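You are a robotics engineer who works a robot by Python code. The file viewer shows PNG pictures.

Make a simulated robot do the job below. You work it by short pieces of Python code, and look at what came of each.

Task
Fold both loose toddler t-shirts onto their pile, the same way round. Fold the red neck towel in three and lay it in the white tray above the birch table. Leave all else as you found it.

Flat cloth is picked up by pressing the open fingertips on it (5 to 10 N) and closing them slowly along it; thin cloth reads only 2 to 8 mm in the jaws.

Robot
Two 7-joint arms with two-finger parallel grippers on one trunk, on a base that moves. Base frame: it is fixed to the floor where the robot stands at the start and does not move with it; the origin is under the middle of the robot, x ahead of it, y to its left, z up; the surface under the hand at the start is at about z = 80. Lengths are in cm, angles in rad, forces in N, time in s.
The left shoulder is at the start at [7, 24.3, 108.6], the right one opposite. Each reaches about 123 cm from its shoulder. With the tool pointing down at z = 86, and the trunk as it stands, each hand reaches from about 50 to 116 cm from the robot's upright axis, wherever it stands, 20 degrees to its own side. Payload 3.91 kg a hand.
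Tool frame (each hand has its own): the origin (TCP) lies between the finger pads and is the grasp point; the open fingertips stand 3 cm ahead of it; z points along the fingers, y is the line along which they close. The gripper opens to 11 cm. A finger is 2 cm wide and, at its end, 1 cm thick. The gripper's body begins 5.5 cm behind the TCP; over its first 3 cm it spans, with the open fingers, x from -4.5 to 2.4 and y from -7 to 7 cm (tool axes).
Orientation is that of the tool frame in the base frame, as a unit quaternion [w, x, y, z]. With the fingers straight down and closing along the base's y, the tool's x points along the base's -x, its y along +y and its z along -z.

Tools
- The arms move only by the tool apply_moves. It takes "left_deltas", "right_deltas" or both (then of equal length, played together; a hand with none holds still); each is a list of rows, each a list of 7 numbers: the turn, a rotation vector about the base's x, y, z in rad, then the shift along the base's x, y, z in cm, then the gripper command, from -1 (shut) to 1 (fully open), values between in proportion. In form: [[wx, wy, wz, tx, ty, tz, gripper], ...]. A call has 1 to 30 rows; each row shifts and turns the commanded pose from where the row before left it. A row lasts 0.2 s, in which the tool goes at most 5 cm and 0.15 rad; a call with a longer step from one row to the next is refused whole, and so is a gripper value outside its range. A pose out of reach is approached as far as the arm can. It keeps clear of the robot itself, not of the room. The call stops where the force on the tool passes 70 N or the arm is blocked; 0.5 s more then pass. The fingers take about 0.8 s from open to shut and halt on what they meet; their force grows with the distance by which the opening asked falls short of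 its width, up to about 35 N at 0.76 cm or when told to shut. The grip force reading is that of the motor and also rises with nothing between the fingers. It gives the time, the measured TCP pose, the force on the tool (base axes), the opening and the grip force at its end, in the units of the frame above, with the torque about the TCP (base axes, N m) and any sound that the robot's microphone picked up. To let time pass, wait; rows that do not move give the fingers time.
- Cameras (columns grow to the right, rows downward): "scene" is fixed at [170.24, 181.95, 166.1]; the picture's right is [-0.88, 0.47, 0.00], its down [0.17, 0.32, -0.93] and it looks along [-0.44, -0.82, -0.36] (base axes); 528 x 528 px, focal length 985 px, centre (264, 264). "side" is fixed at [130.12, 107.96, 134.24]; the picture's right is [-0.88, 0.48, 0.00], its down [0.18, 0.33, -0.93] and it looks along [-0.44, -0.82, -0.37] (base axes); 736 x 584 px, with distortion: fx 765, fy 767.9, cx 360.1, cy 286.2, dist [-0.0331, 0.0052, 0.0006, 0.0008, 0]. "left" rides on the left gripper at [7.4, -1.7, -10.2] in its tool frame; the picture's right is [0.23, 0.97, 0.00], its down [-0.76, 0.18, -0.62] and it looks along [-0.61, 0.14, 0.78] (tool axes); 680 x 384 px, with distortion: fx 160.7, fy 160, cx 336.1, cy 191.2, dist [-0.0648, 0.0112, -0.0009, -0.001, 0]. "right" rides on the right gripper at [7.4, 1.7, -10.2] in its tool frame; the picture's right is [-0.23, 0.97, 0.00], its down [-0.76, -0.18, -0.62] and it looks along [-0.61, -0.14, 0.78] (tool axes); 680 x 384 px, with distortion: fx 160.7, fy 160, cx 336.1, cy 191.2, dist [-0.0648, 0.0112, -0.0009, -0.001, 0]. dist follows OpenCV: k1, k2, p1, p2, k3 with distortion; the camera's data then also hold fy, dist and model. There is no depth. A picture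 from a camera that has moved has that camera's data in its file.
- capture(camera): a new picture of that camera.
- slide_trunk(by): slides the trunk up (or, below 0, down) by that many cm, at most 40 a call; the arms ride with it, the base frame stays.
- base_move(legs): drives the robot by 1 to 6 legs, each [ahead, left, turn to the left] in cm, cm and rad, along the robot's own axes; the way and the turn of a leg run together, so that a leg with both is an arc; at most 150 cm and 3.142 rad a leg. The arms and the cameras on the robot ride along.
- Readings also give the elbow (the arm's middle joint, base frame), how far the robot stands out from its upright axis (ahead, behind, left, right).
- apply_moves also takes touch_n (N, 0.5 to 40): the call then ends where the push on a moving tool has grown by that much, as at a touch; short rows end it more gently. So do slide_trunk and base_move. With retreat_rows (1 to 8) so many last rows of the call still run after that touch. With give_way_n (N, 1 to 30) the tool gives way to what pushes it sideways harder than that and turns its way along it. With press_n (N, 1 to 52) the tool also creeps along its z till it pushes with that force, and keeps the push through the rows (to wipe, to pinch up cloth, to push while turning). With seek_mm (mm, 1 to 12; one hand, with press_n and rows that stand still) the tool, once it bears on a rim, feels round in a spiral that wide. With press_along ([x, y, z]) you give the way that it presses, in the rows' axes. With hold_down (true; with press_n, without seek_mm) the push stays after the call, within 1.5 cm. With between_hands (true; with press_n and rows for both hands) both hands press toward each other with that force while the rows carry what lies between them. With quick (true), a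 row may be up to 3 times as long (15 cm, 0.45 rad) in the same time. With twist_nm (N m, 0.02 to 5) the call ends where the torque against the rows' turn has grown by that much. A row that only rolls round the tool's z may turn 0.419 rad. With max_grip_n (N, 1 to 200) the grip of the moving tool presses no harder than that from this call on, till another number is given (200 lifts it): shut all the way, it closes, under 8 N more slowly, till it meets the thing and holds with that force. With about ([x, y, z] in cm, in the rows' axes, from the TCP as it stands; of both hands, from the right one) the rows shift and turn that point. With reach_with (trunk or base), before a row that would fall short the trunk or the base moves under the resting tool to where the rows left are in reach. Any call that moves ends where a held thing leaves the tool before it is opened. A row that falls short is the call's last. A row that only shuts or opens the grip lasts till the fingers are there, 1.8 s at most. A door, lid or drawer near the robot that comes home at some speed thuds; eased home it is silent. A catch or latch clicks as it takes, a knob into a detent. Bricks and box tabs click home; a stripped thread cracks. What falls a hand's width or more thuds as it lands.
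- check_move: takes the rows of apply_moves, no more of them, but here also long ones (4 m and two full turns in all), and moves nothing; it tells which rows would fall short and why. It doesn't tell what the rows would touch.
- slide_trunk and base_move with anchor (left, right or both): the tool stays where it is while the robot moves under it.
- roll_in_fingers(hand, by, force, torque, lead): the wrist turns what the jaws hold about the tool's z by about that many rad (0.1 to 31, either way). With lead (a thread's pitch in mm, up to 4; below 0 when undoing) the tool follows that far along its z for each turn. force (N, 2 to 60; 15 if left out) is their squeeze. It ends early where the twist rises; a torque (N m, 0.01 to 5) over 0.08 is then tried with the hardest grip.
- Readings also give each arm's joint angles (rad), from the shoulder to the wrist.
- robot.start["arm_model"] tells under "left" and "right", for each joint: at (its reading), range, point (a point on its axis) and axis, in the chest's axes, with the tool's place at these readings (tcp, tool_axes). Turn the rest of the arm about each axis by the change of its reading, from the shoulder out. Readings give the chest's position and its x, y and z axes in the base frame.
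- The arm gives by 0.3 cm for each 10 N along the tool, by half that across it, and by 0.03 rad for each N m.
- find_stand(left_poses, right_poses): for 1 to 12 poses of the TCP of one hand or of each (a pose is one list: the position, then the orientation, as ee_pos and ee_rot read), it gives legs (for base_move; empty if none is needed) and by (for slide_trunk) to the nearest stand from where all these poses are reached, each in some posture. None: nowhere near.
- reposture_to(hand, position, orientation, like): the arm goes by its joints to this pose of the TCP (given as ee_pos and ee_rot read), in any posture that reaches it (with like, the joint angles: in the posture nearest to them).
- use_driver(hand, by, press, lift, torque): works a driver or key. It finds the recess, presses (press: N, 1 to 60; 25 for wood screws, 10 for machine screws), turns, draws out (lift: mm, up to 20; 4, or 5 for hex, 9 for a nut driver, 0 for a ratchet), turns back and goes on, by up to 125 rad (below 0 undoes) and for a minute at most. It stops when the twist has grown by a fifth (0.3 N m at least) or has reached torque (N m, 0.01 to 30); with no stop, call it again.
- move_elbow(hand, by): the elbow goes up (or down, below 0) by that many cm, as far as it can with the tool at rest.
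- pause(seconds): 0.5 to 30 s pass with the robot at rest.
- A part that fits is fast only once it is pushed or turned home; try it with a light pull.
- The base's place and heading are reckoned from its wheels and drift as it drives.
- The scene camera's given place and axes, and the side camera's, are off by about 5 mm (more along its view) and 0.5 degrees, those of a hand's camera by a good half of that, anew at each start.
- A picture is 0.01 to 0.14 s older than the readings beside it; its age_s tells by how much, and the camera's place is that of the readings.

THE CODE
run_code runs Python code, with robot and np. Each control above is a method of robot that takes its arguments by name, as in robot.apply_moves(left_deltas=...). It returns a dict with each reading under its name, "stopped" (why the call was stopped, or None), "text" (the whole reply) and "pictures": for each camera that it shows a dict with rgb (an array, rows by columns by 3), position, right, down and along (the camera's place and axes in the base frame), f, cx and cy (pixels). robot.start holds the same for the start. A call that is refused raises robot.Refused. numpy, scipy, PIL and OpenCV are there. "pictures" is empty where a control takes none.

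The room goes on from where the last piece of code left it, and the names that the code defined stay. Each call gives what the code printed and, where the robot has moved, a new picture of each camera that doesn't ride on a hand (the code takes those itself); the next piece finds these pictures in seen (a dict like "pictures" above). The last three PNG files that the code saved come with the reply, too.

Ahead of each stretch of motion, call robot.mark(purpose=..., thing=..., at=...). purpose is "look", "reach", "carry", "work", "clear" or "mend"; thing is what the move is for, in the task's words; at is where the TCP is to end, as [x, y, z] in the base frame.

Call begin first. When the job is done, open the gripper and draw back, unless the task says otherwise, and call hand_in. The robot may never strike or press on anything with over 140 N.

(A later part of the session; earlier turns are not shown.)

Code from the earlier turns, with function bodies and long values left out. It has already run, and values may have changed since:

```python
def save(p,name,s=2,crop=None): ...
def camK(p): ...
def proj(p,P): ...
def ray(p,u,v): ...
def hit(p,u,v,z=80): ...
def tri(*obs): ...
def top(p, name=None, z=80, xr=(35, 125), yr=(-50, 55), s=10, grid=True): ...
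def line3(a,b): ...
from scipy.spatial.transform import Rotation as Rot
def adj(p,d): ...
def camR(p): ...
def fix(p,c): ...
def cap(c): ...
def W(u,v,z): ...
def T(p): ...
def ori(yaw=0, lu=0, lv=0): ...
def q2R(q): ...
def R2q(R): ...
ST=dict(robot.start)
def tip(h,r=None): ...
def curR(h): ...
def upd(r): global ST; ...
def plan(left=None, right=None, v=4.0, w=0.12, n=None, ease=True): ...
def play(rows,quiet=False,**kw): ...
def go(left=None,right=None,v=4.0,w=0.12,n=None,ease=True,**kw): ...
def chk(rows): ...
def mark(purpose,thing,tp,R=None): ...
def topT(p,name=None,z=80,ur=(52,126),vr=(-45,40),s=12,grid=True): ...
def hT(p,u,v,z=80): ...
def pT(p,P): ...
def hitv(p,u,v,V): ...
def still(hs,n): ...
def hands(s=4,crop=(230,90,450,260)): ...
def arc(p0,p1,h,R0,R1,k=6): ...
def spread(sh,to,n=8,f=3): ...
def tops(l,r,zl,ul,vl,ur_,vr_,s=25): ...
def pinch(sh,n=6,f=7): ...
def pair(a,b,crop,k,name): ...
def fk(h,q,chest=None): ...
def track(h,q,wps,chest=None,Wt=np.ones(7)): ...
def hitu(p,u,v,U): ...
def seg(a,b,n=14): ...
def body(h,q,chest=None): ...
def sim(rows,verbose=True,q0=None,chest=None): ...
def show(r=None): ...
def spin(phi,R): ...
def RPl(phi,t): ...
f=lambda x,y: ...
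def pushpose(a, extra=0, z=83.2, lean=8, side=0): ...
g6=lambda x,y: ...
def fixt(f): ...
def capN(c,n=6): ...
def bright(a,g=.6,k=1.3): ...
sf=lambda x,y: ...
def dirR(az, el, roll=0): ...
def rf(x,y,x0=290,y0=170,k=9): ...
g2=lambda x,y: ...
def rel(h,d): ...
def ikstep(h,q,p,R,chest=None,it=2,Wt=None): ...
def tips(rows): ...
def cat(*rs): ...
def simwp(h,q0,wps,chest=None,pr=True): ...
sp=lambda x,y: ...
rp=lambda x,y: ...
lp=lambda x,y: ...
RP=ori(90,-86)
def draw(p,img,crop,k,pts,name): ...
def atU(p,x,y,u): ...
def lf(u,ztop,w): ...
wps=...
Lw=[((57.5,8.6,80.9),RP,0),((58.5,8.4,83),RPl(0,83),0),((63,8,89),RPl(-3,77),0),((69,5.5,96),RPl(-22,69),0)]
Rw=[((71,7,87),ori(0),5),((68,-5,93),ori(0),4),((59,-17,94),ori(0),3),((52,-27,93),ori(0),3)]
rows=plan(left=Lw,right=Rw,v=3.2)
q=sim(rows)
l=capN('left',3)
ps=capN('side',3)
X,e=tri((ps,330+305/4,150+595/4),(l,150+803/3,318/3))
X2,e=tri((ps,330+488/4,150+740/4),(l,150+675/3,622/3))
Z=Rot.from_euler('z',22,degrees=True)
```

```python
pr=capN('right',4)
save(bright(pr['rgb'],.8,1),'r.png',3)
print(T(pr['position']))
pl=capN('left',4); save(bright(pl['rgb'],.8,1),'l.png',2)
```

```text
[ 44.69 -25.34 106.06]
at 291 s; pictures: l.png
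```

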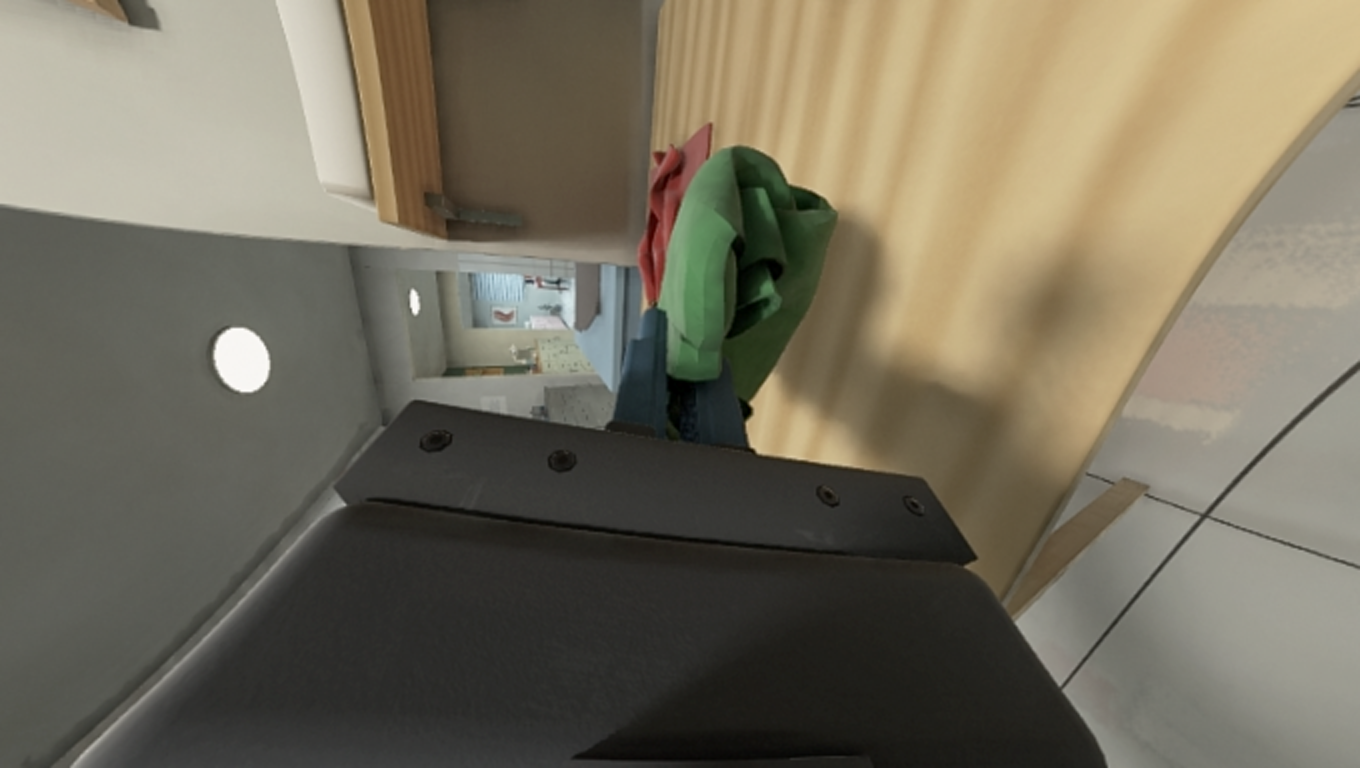

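```python
save(bright(pr['rgb'],.8,1),'r.png',6,(220,40,480,220))
for z in (87.5,):
  draw(pr,bright(pr['rgb'],.8,1),(220,40,480,220),6,[((u,v,z),(255,0,255) if v==-29 else (0,255,255)) for u in (63,67,71,75,79) for v in (-35,-29,-23)],'r2.png')
```

```text
at 291 s; pictures: r.png, r2.png
```

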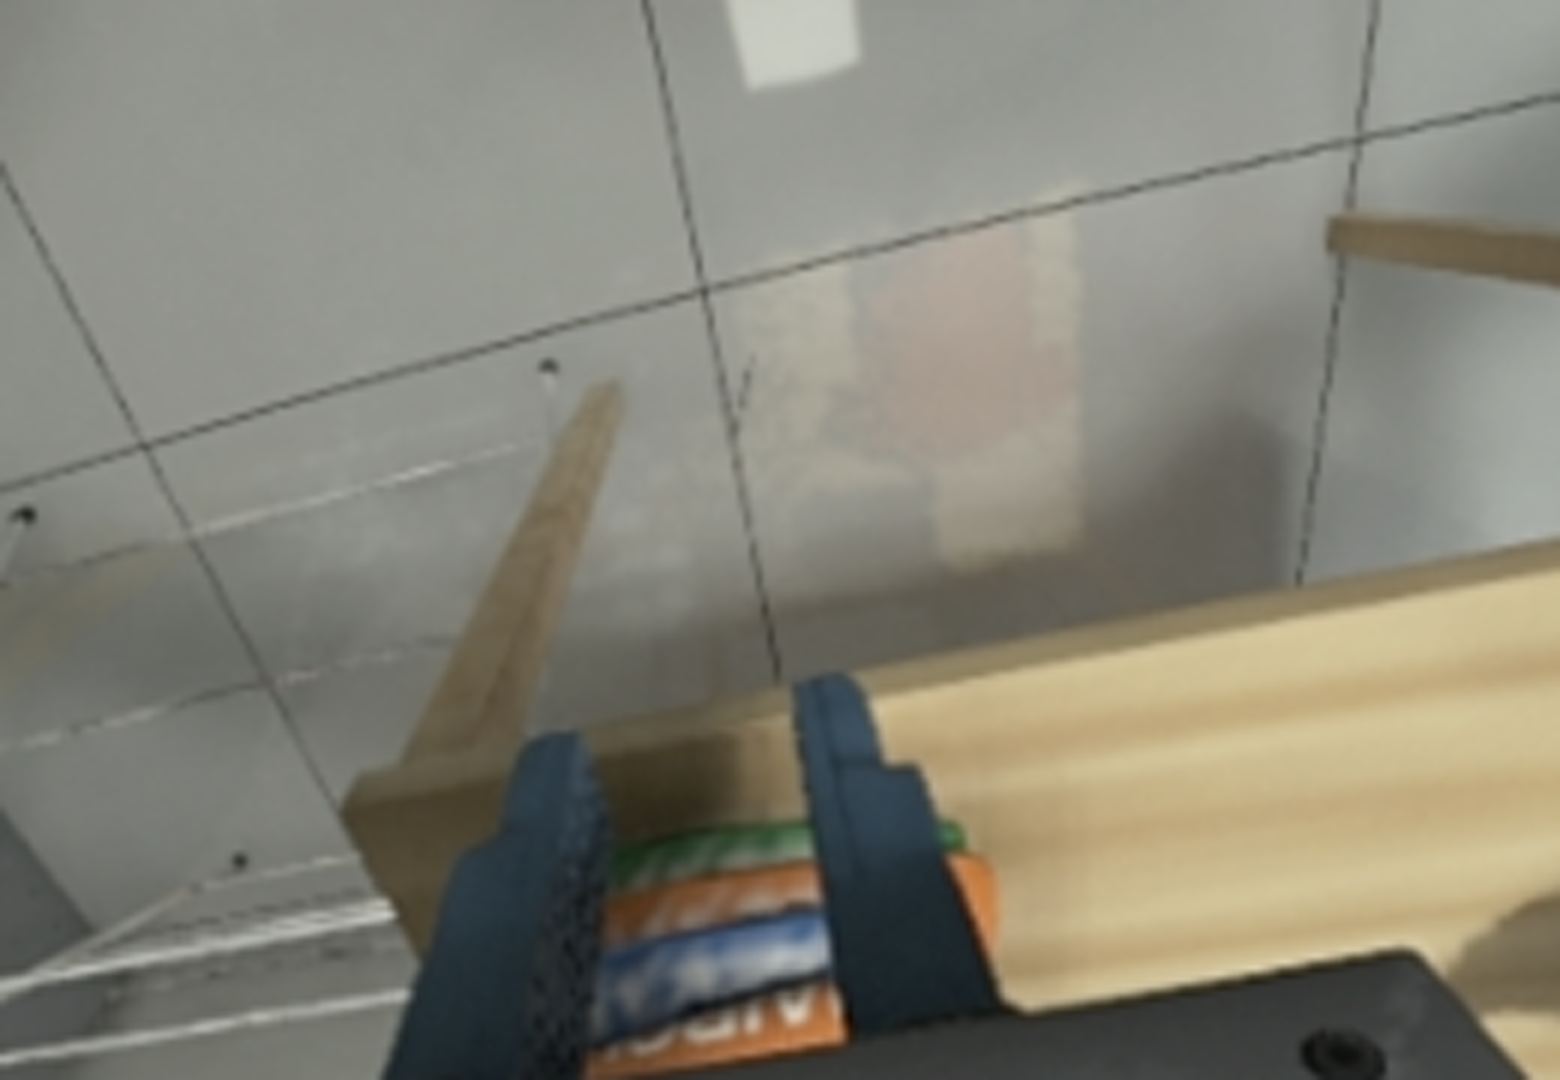

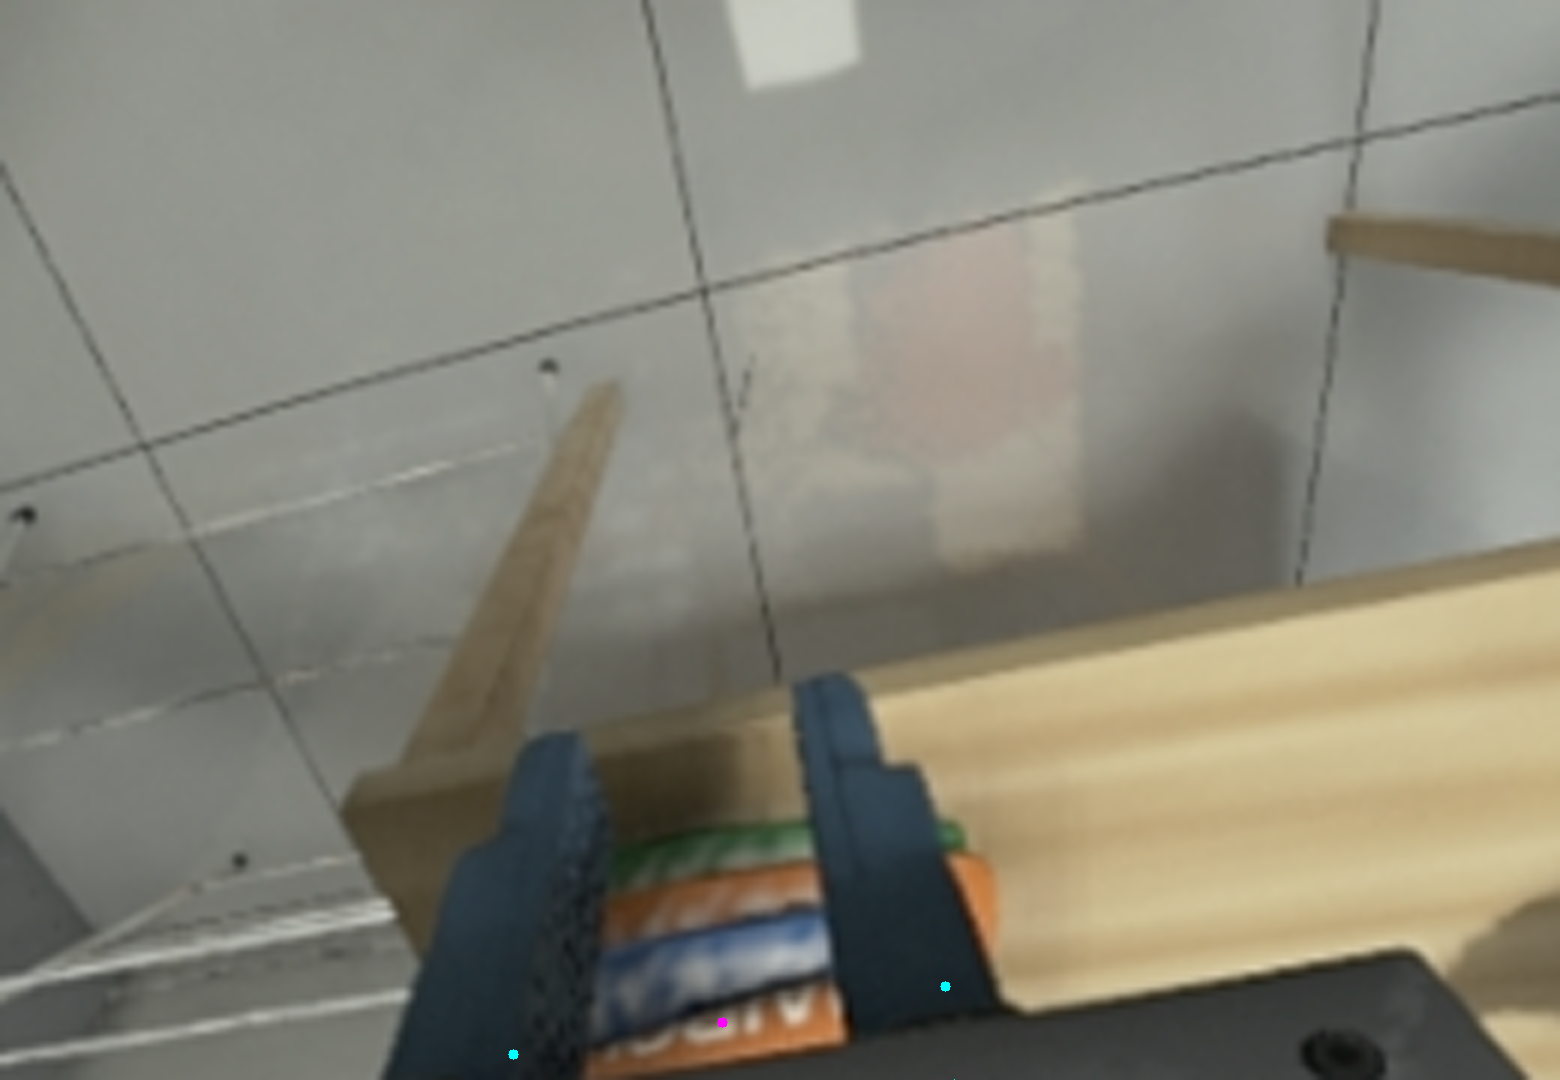

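```python
Lw=[((72,-1,100),RPl(-55,65),0),((72,-12,101.3),RPl(-95,63),0),((70,-23,101.5),RPl(-140,63),0),((68,-28.8,100.6),RPl(-180,64),0)]
rows=plan(left=Lw,v=3.2,w=.11)
print(robot.check_move(**rows)['text'][:300]); q=sim(rows)
```

```text
every row is in reach
27 rows; tight: {'left joint': (0.07, 0, 4), 'left shelf': (3.76, 24, 'wrist')}
    left elbow [ 65.32  16.13 114.66] [ 1.42  0.18 -1.55  1.15  2.52 -1.88 -0.24]
    right elbow [ 28.33 -71.37 112.7 ] [ 1.29  0.87 -1.42  2.28 -1.76  1.64 -1.97]
at 291 s; pictures: scene, side
```

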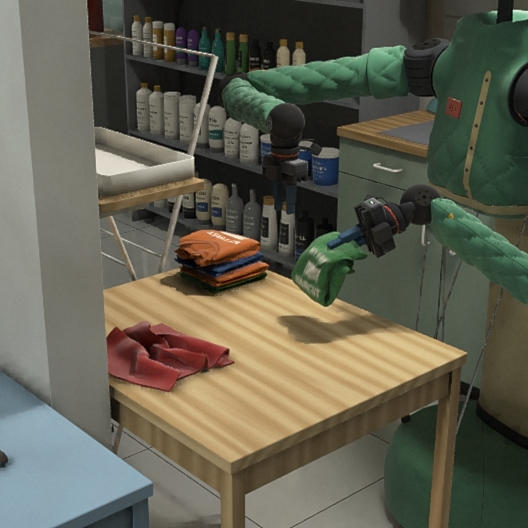

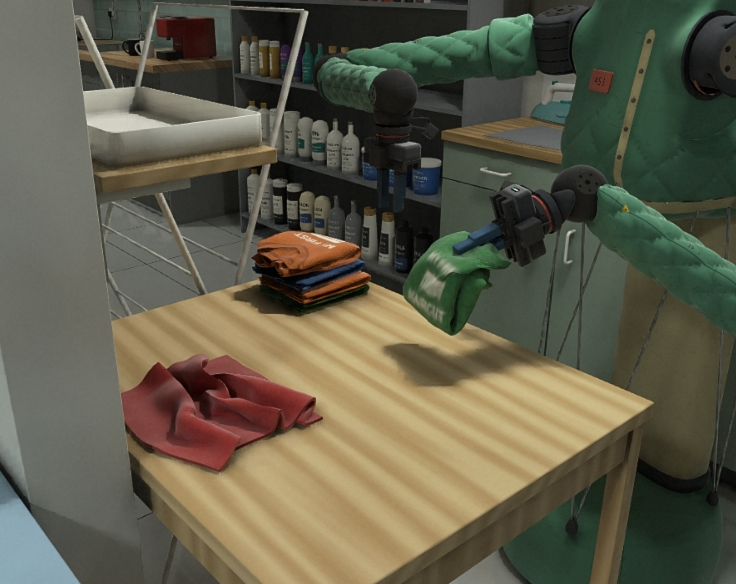

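```python
r=play(rows); print([k for k in ST if 'lean' in k])
l=capN('left',3); ps=capN('side',3); pr=capN('right',3)
save(bright(l['rgb'],.7,1),'l.png',3,(150,0,600,384))
save(bright(ps['rgb'],.8,1),'s.png',7,(190,120,410,330))
```

```text
t 297.9 stopped None
  left tip [ 67.96 -28.77 100.43] w 0.75 ff 24.7 F [-0.16 -0.27 -0.5 ] elb [ 63.71  16.04 107.1 ] q [ 1.26  0.16 -1.26  1.18  2.3  -1.98 -0.1 ]
  right tip [ 52.   -27.08  92.99] w 3.12 ff 0.0 F [ 0.1  -0.02  0.2 ] elb [ 28.51 -71.2  112.8 ] q [ 1.29  0.87 -1.42  2.29 -1.76  1.64 -1.96]
[]
at 299 s; pictures: scene, side, l.png, s.png
```

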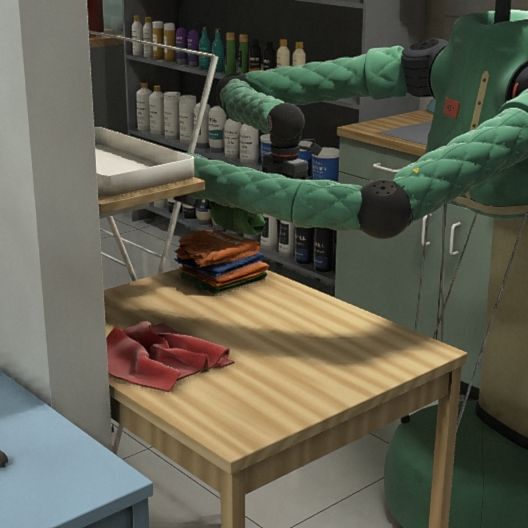

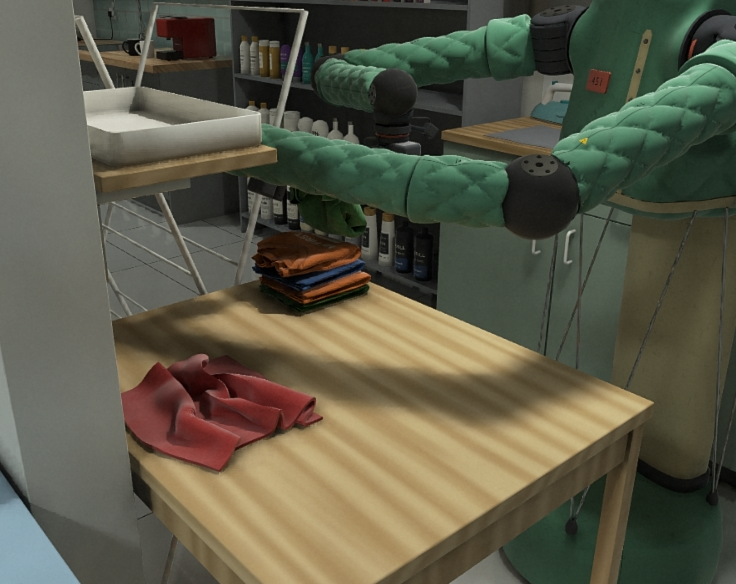

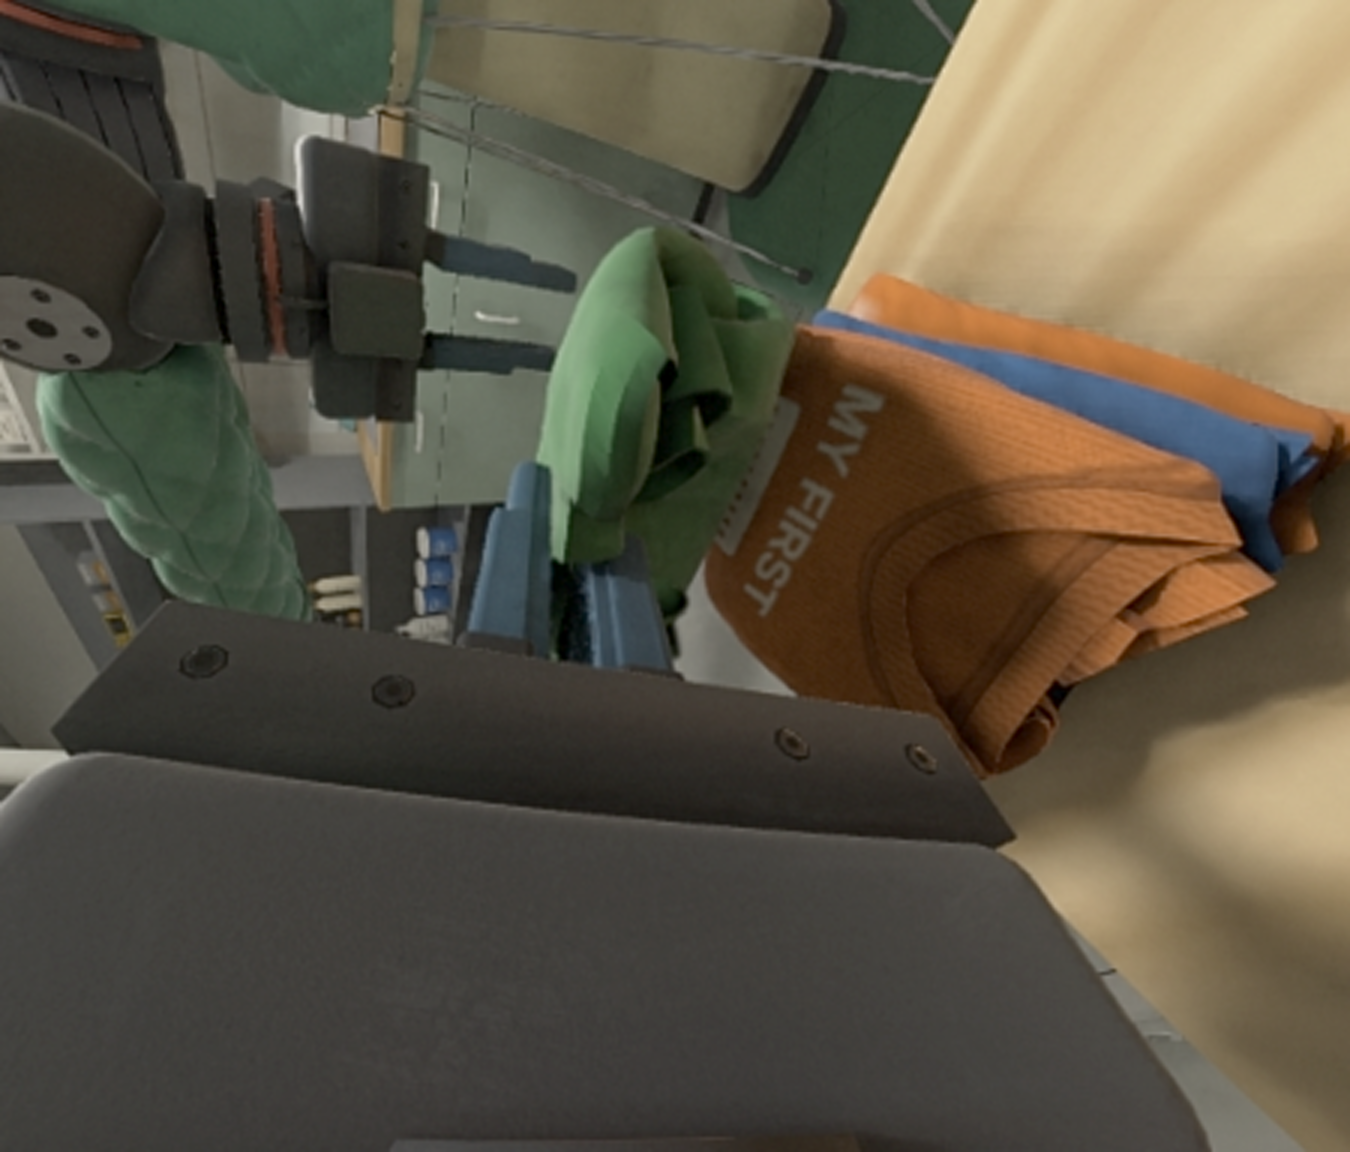

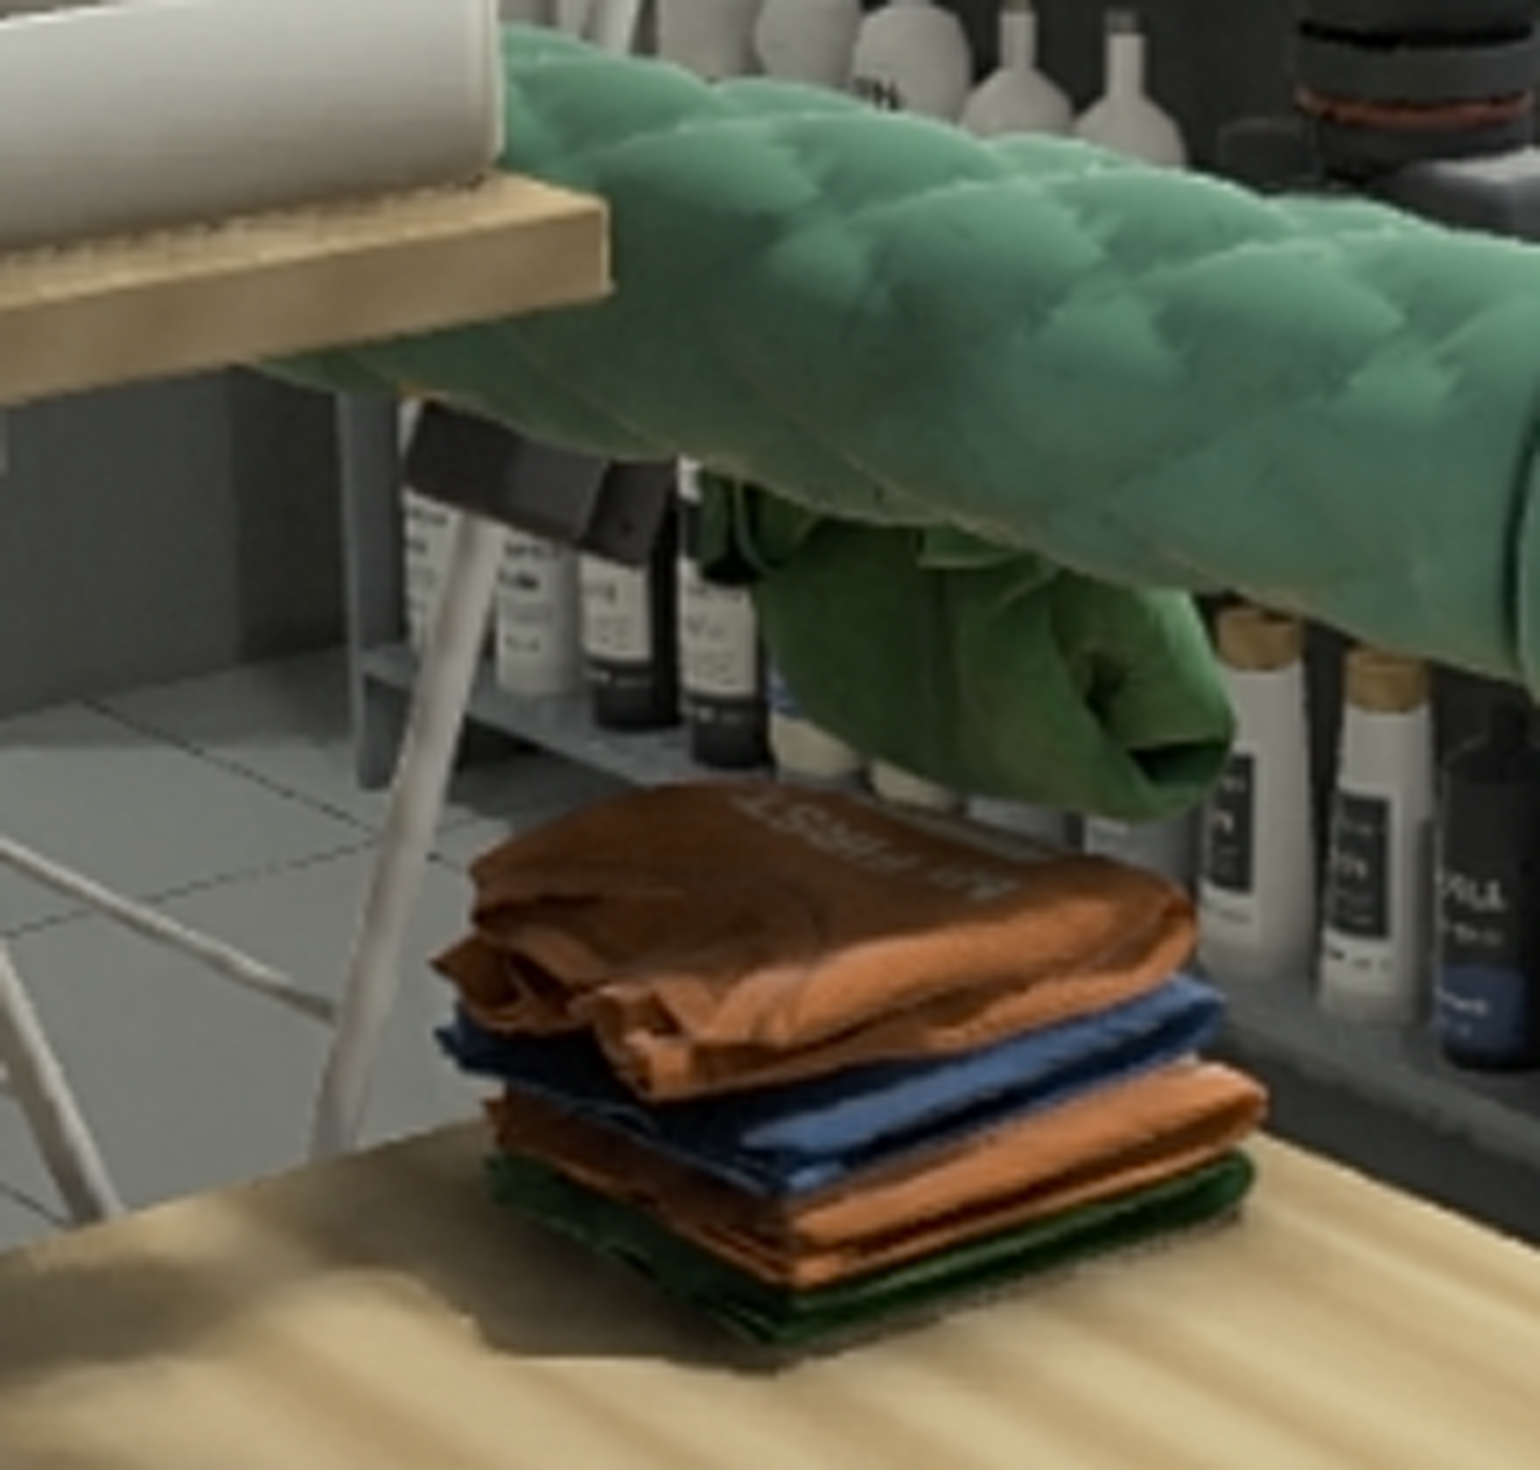

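```python
def S7(X,Y): return (ps,190+X/7,120+Y/7)
def L3(X,Y): return (l,150+X/3,Y/3)
for nm,a,b in [('gfold',S7(1160,810),L3(792,318)),('gfold top',S7(1228,740),L3(760,292)),('ofold',S7(1180,900),L3(803,330)),('M',S7(1005,890),L3(865,395)),('T',S7(735,797),L3(765,612)),('ocol',S7(790,1035),L3(1210,472)),('ohem',S7(655,1095),L3(1272,582))]:
    X,e=tri(a,b);print(nm,T(X),np.round(e,2))
topT(l,'t.png',88,(55,90),(-45,-12),30)
print(ST['chest position'],T(ST['chest position']))
```

```text
gfold [ 64.81 -22.97  90.68] [0.25 0.25]
gfold top [ 63.53 -22.32  92.13] [0.73 0.73]
ofold [ 63.52 -23.49  87.88] [0.12 0.12]
M [ 68.36 -24.57  89.03] [0.05 0.05]
T [ 69.96 -34.04  89.47] [0.1 0.1]
ocol [ 76.8  -22.78  87.56] [0.05 0.05]
ohem [ 79.41 -24.67  86.05] [0.09 0.09]
[1.29, -0.3, 122.46] [  1.19  -0.57 122.46]
at 299 s; pictures: t.png
```

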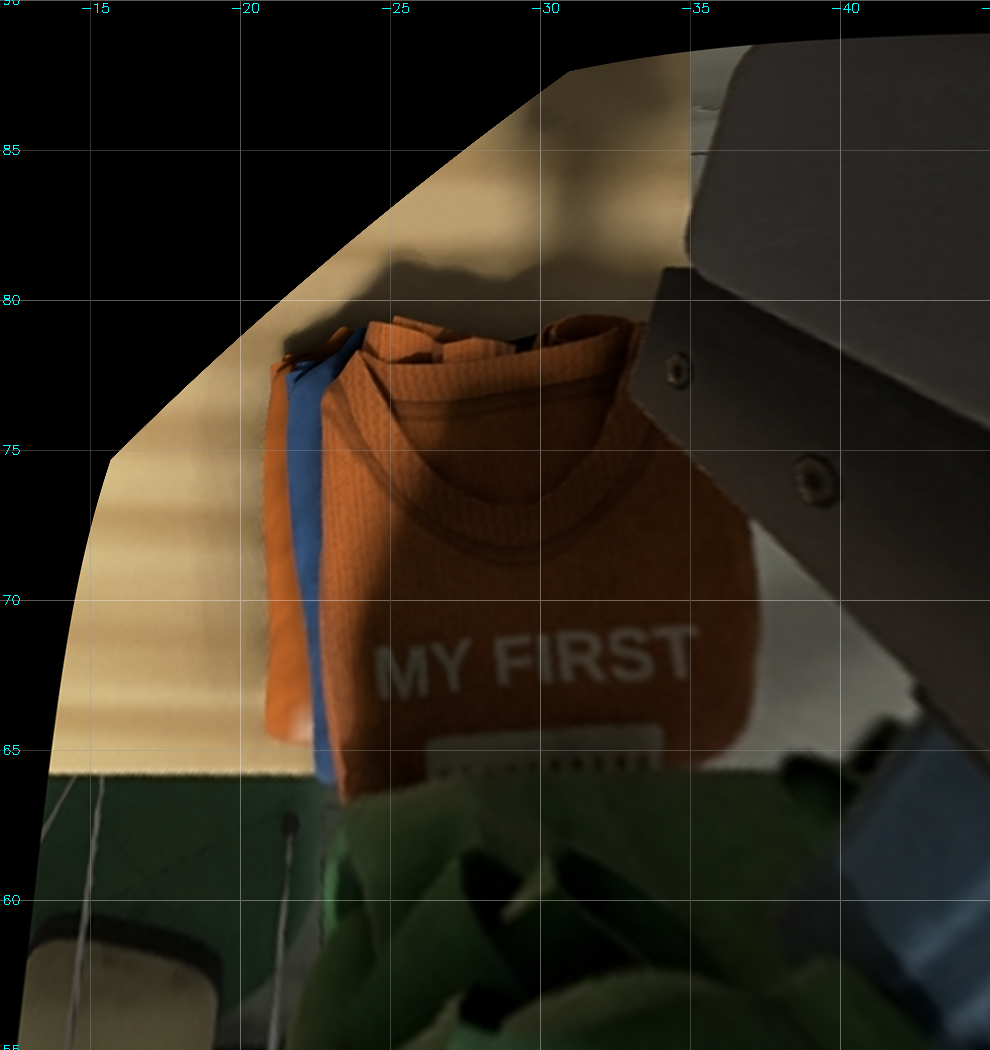

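```python
Lw=[((68.8,-28.9,98.2),RPl(-180,63),0),((71.6,-28.9,95.0),RPl(-180,61),0),((74.6,-28.9,91.4),RPl(-178,59),0)]
rows=plan(left=Lw,v=1.5,w=.08)
print(robot.check_move(**rows)['text'][:300]); q=sim(rows)
r=play(rows); print([k for k in ST if 'lean' in k])
l=capN('left',3); ps=capN('side',3); pr=capN('right',3)
save(bright(l['rgb'],.7,1),'l.png',3,(150,0,600,384))
save(bright(ps['rgb'],.8,1),'s.png',7,(190,150,410,330))
```

```text
every row is in reach
9 rows; tight: {'left joint': (0.11, 0, 6), 'left shelf': (3.23, 4, 'wrist'), 'left pile': (4.46, 6, 'body'), 'left bracket': (6.29, 8, 'wrist')}
    left elbow [ 64.87  12.47 112.76] [ 1.39  0.11 -1.64  0.93  2.39 -1.88 -0.43]
    right elbow [ 28.81 -71.65 112.5 ] [ 1.29  0.87 -1.42  2.29 -1.76  1.64 -1.96]
t 301.2 stopped None
  left tip [ 74.64 -28.85  91.43] w 0.75 ff 24.6 F [-0.04 -0.2   0.  ] elb [ 63.84  12.94 109.2 ] q [ 1.31  0.11 -1.46  0.92  2.25 -1.94 -0.36]
  right tip [ 51.99 -27.08  93.  ] w 3.12 ff 0.0 F [-0.02 -0.1   0.  ] elb [ 28.51 -71.2  112.8 ] q [ 1.29  0.87 -1.42  2.29 -1.76  1.64 -1.96]
[]
at 301 s; pictures: scene, side, l.png, s.png
```

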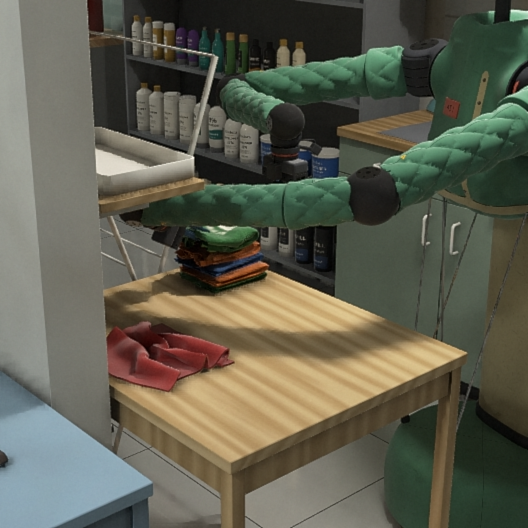

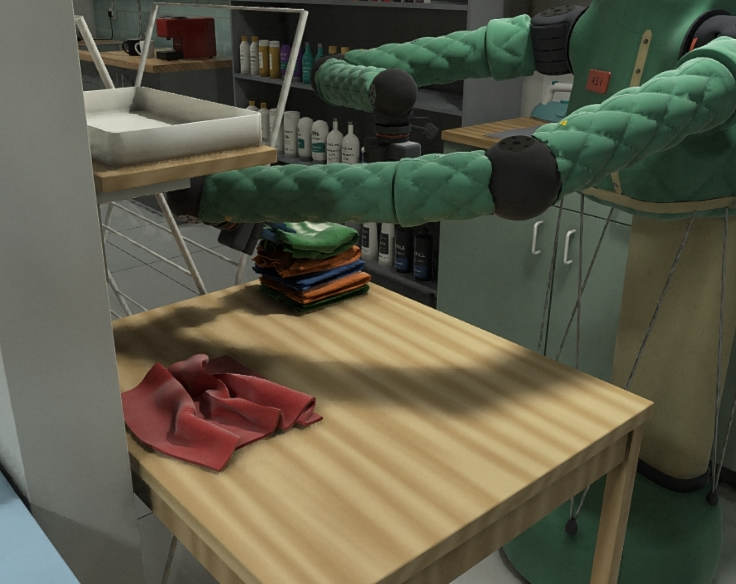

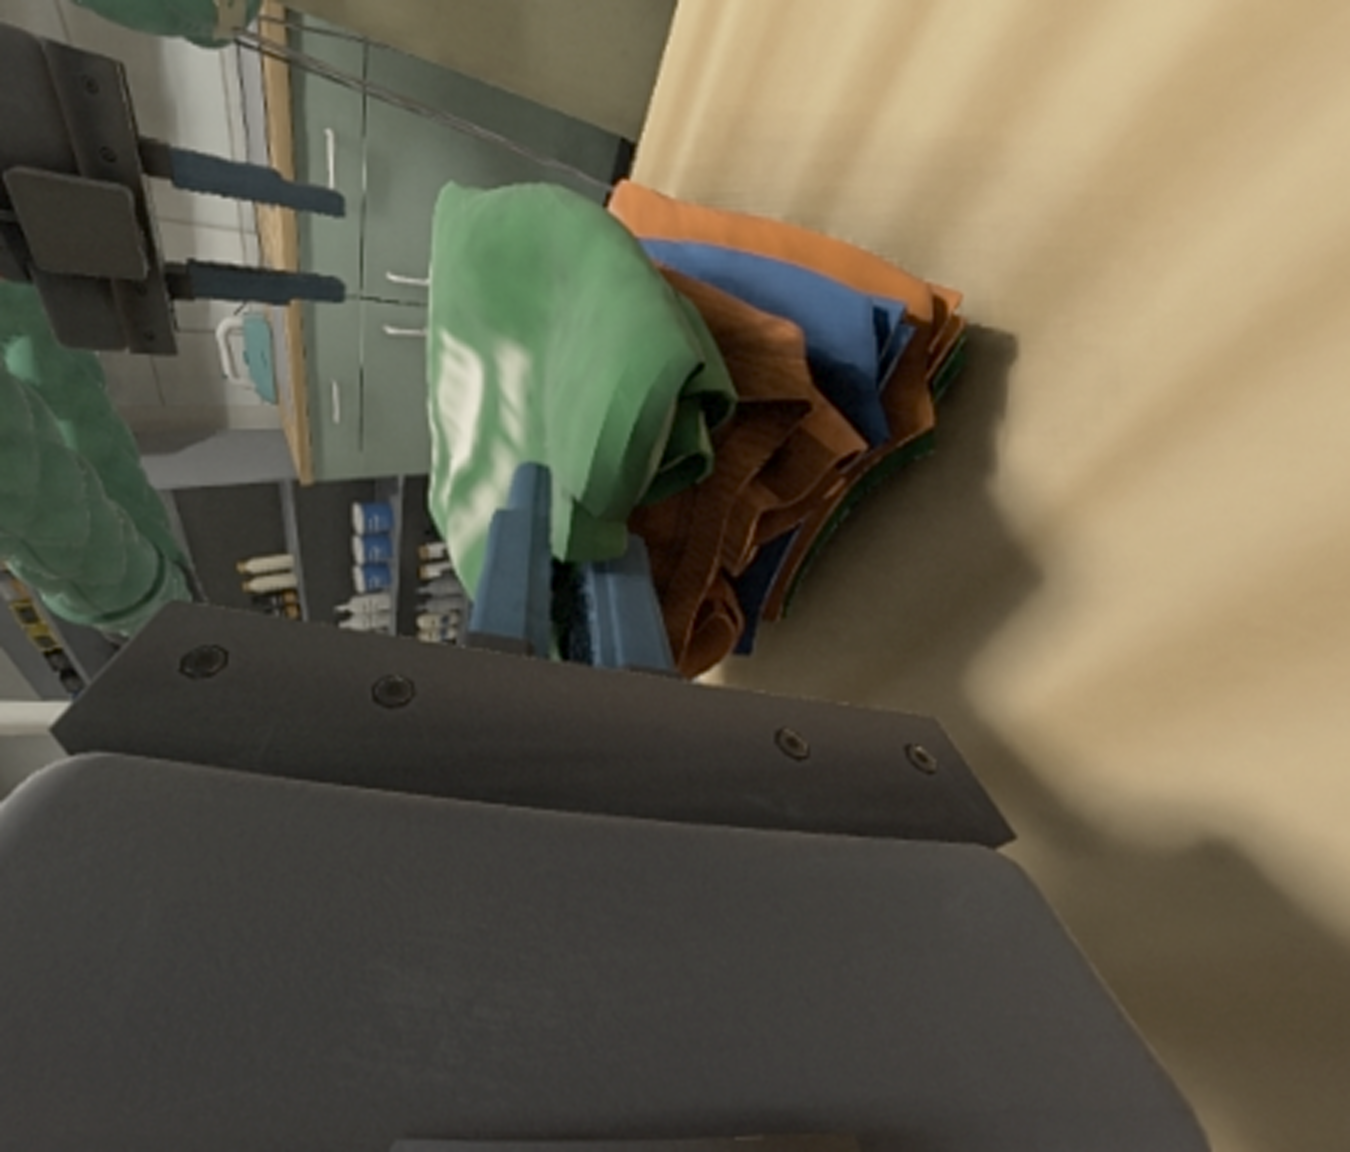

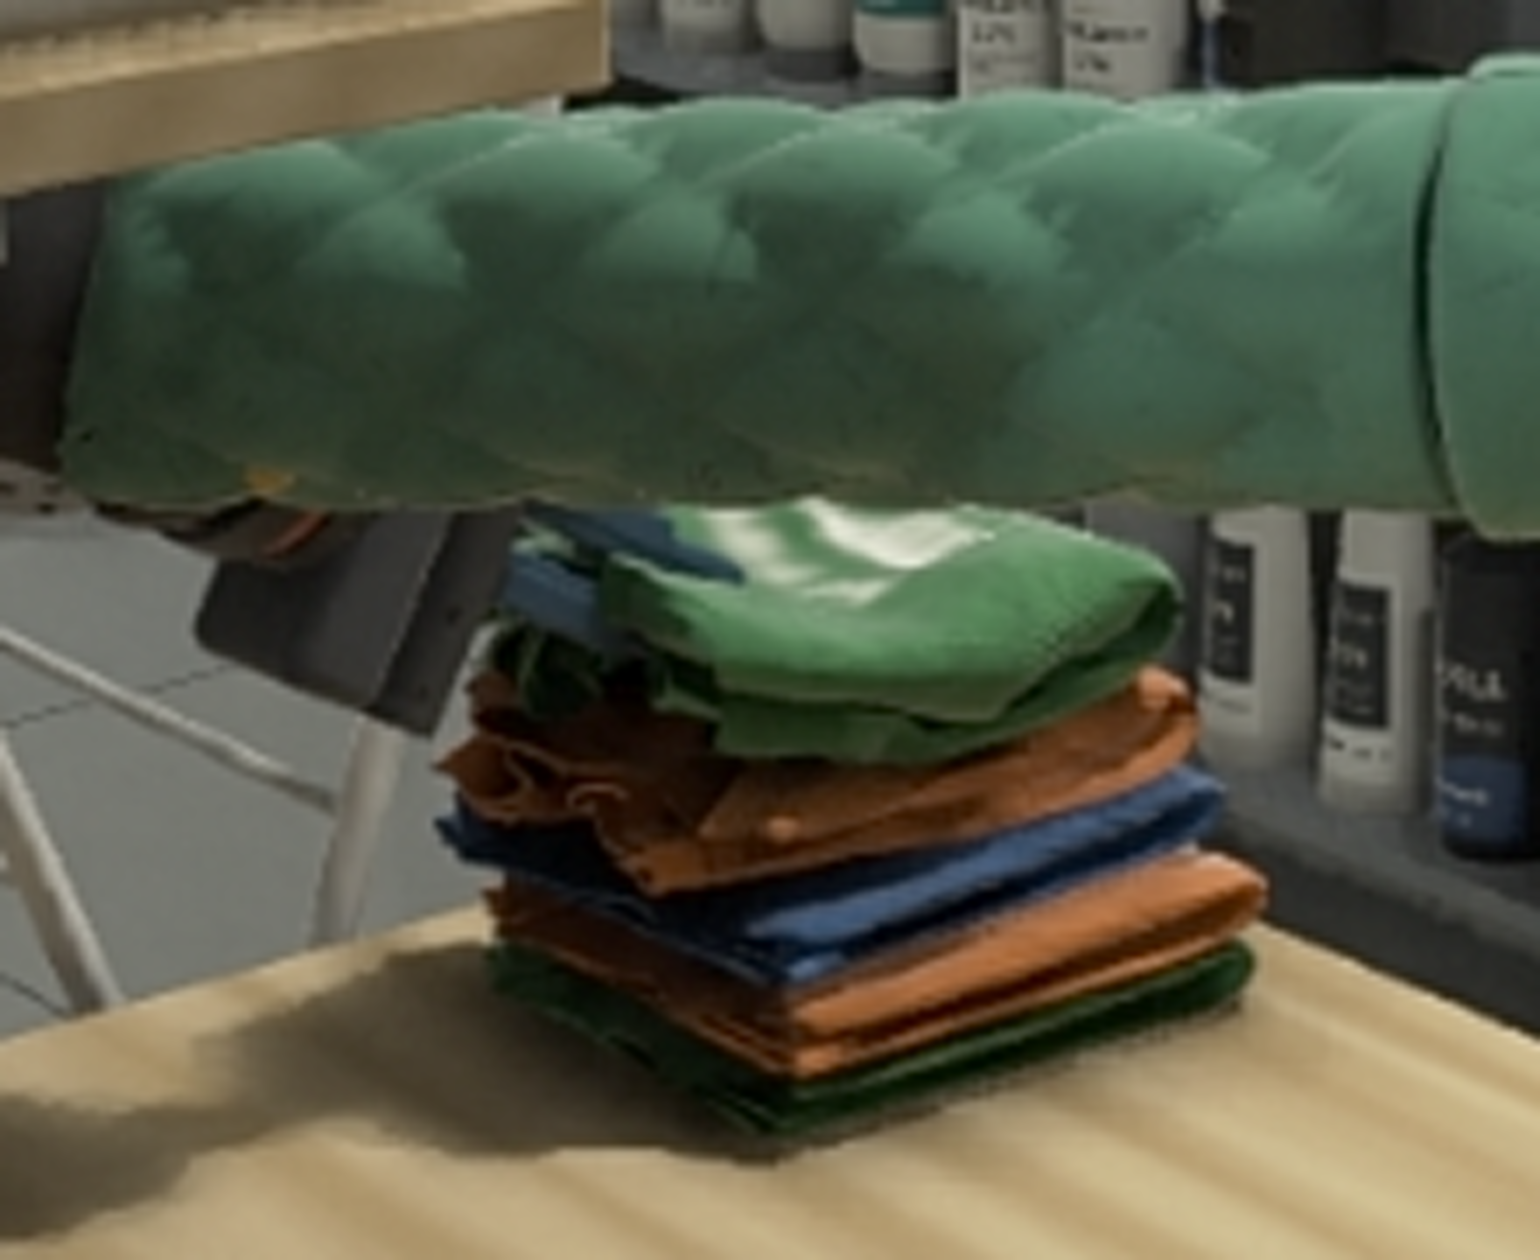

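```python
Lw=[((74.9,-28.9,91.6),RPl(-178,59),2.6),((78,-28.3,92.0),RPl(-167,60),2.8),((81.5,-26.3,92.3),RPl(-150,61),2.8)]
rows=plan(left=Lw,v=1.3,w=.07)
g=rows['left_deltas']; rows['left_deltas']=[[0,0,0,0,0,.05,1.6/5.5-1],[0,0,0,0,0,.05,2.4/5.5-1]]+[x[:6]+[max(x[6],2.6/5.5-1)] for x in g]
print(robot.check_move(**rows)['text'][:300]); q=sim(rows)
mark('clear','green t-shirt',(81.5,-26.3,92.3),RPl(-150,61))
r=play(rows); print([k for k in ST if 'lean' in k])
l=capN('left',3); ps=capN('side',3)
save(bright(l['rgb'],.7,1),'l.png',3,(150,0,600,384))
save(bright(ps['rgb'],.8,1),'s.png',7,(190,150,410,330))
```

```text
every row is in reach
11 rows; tight: {'left joint': (0.13, 2, 6), 'left shelf': (2.36, 7, 'wrist'), 'left pile': (4.79, 0, 'body'), 'left bracket': (2.23, 10, 'wrist')}
    left elbow [ 65.6   21.06 112.41] [ 1.38  0.27 -1.59  0.99  2.5  -1.58 -0.19]
    right elbow [ 28.82 -71.67 112.47] [ 1.29  0.87 -1.42  2.29 -1.76  1.64 -1.96]
t 305.0 stopped None
  left tip [ 81.5  -26.22  92.42] w 2.67 ff 0.0 F [-0.04 -0.2  -0.4 ] elb [ 64.3   21.44 108.  ] q [ 1.28  0.27 -1.37  0.99  2.32 -1.65 -0.12]
  right tip [ 52.   -27.08  92.99] w 3.12 ff 0.0 F [0.04 0.2  0.1 ] elb [ 28.51 -71.2  112.8 ] q [ 1.29  0.87 -1.42  2.29 -1.76  1.64 -1.96]
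[]
at 305 s; pictures: scene, side, l.png, s.png
```

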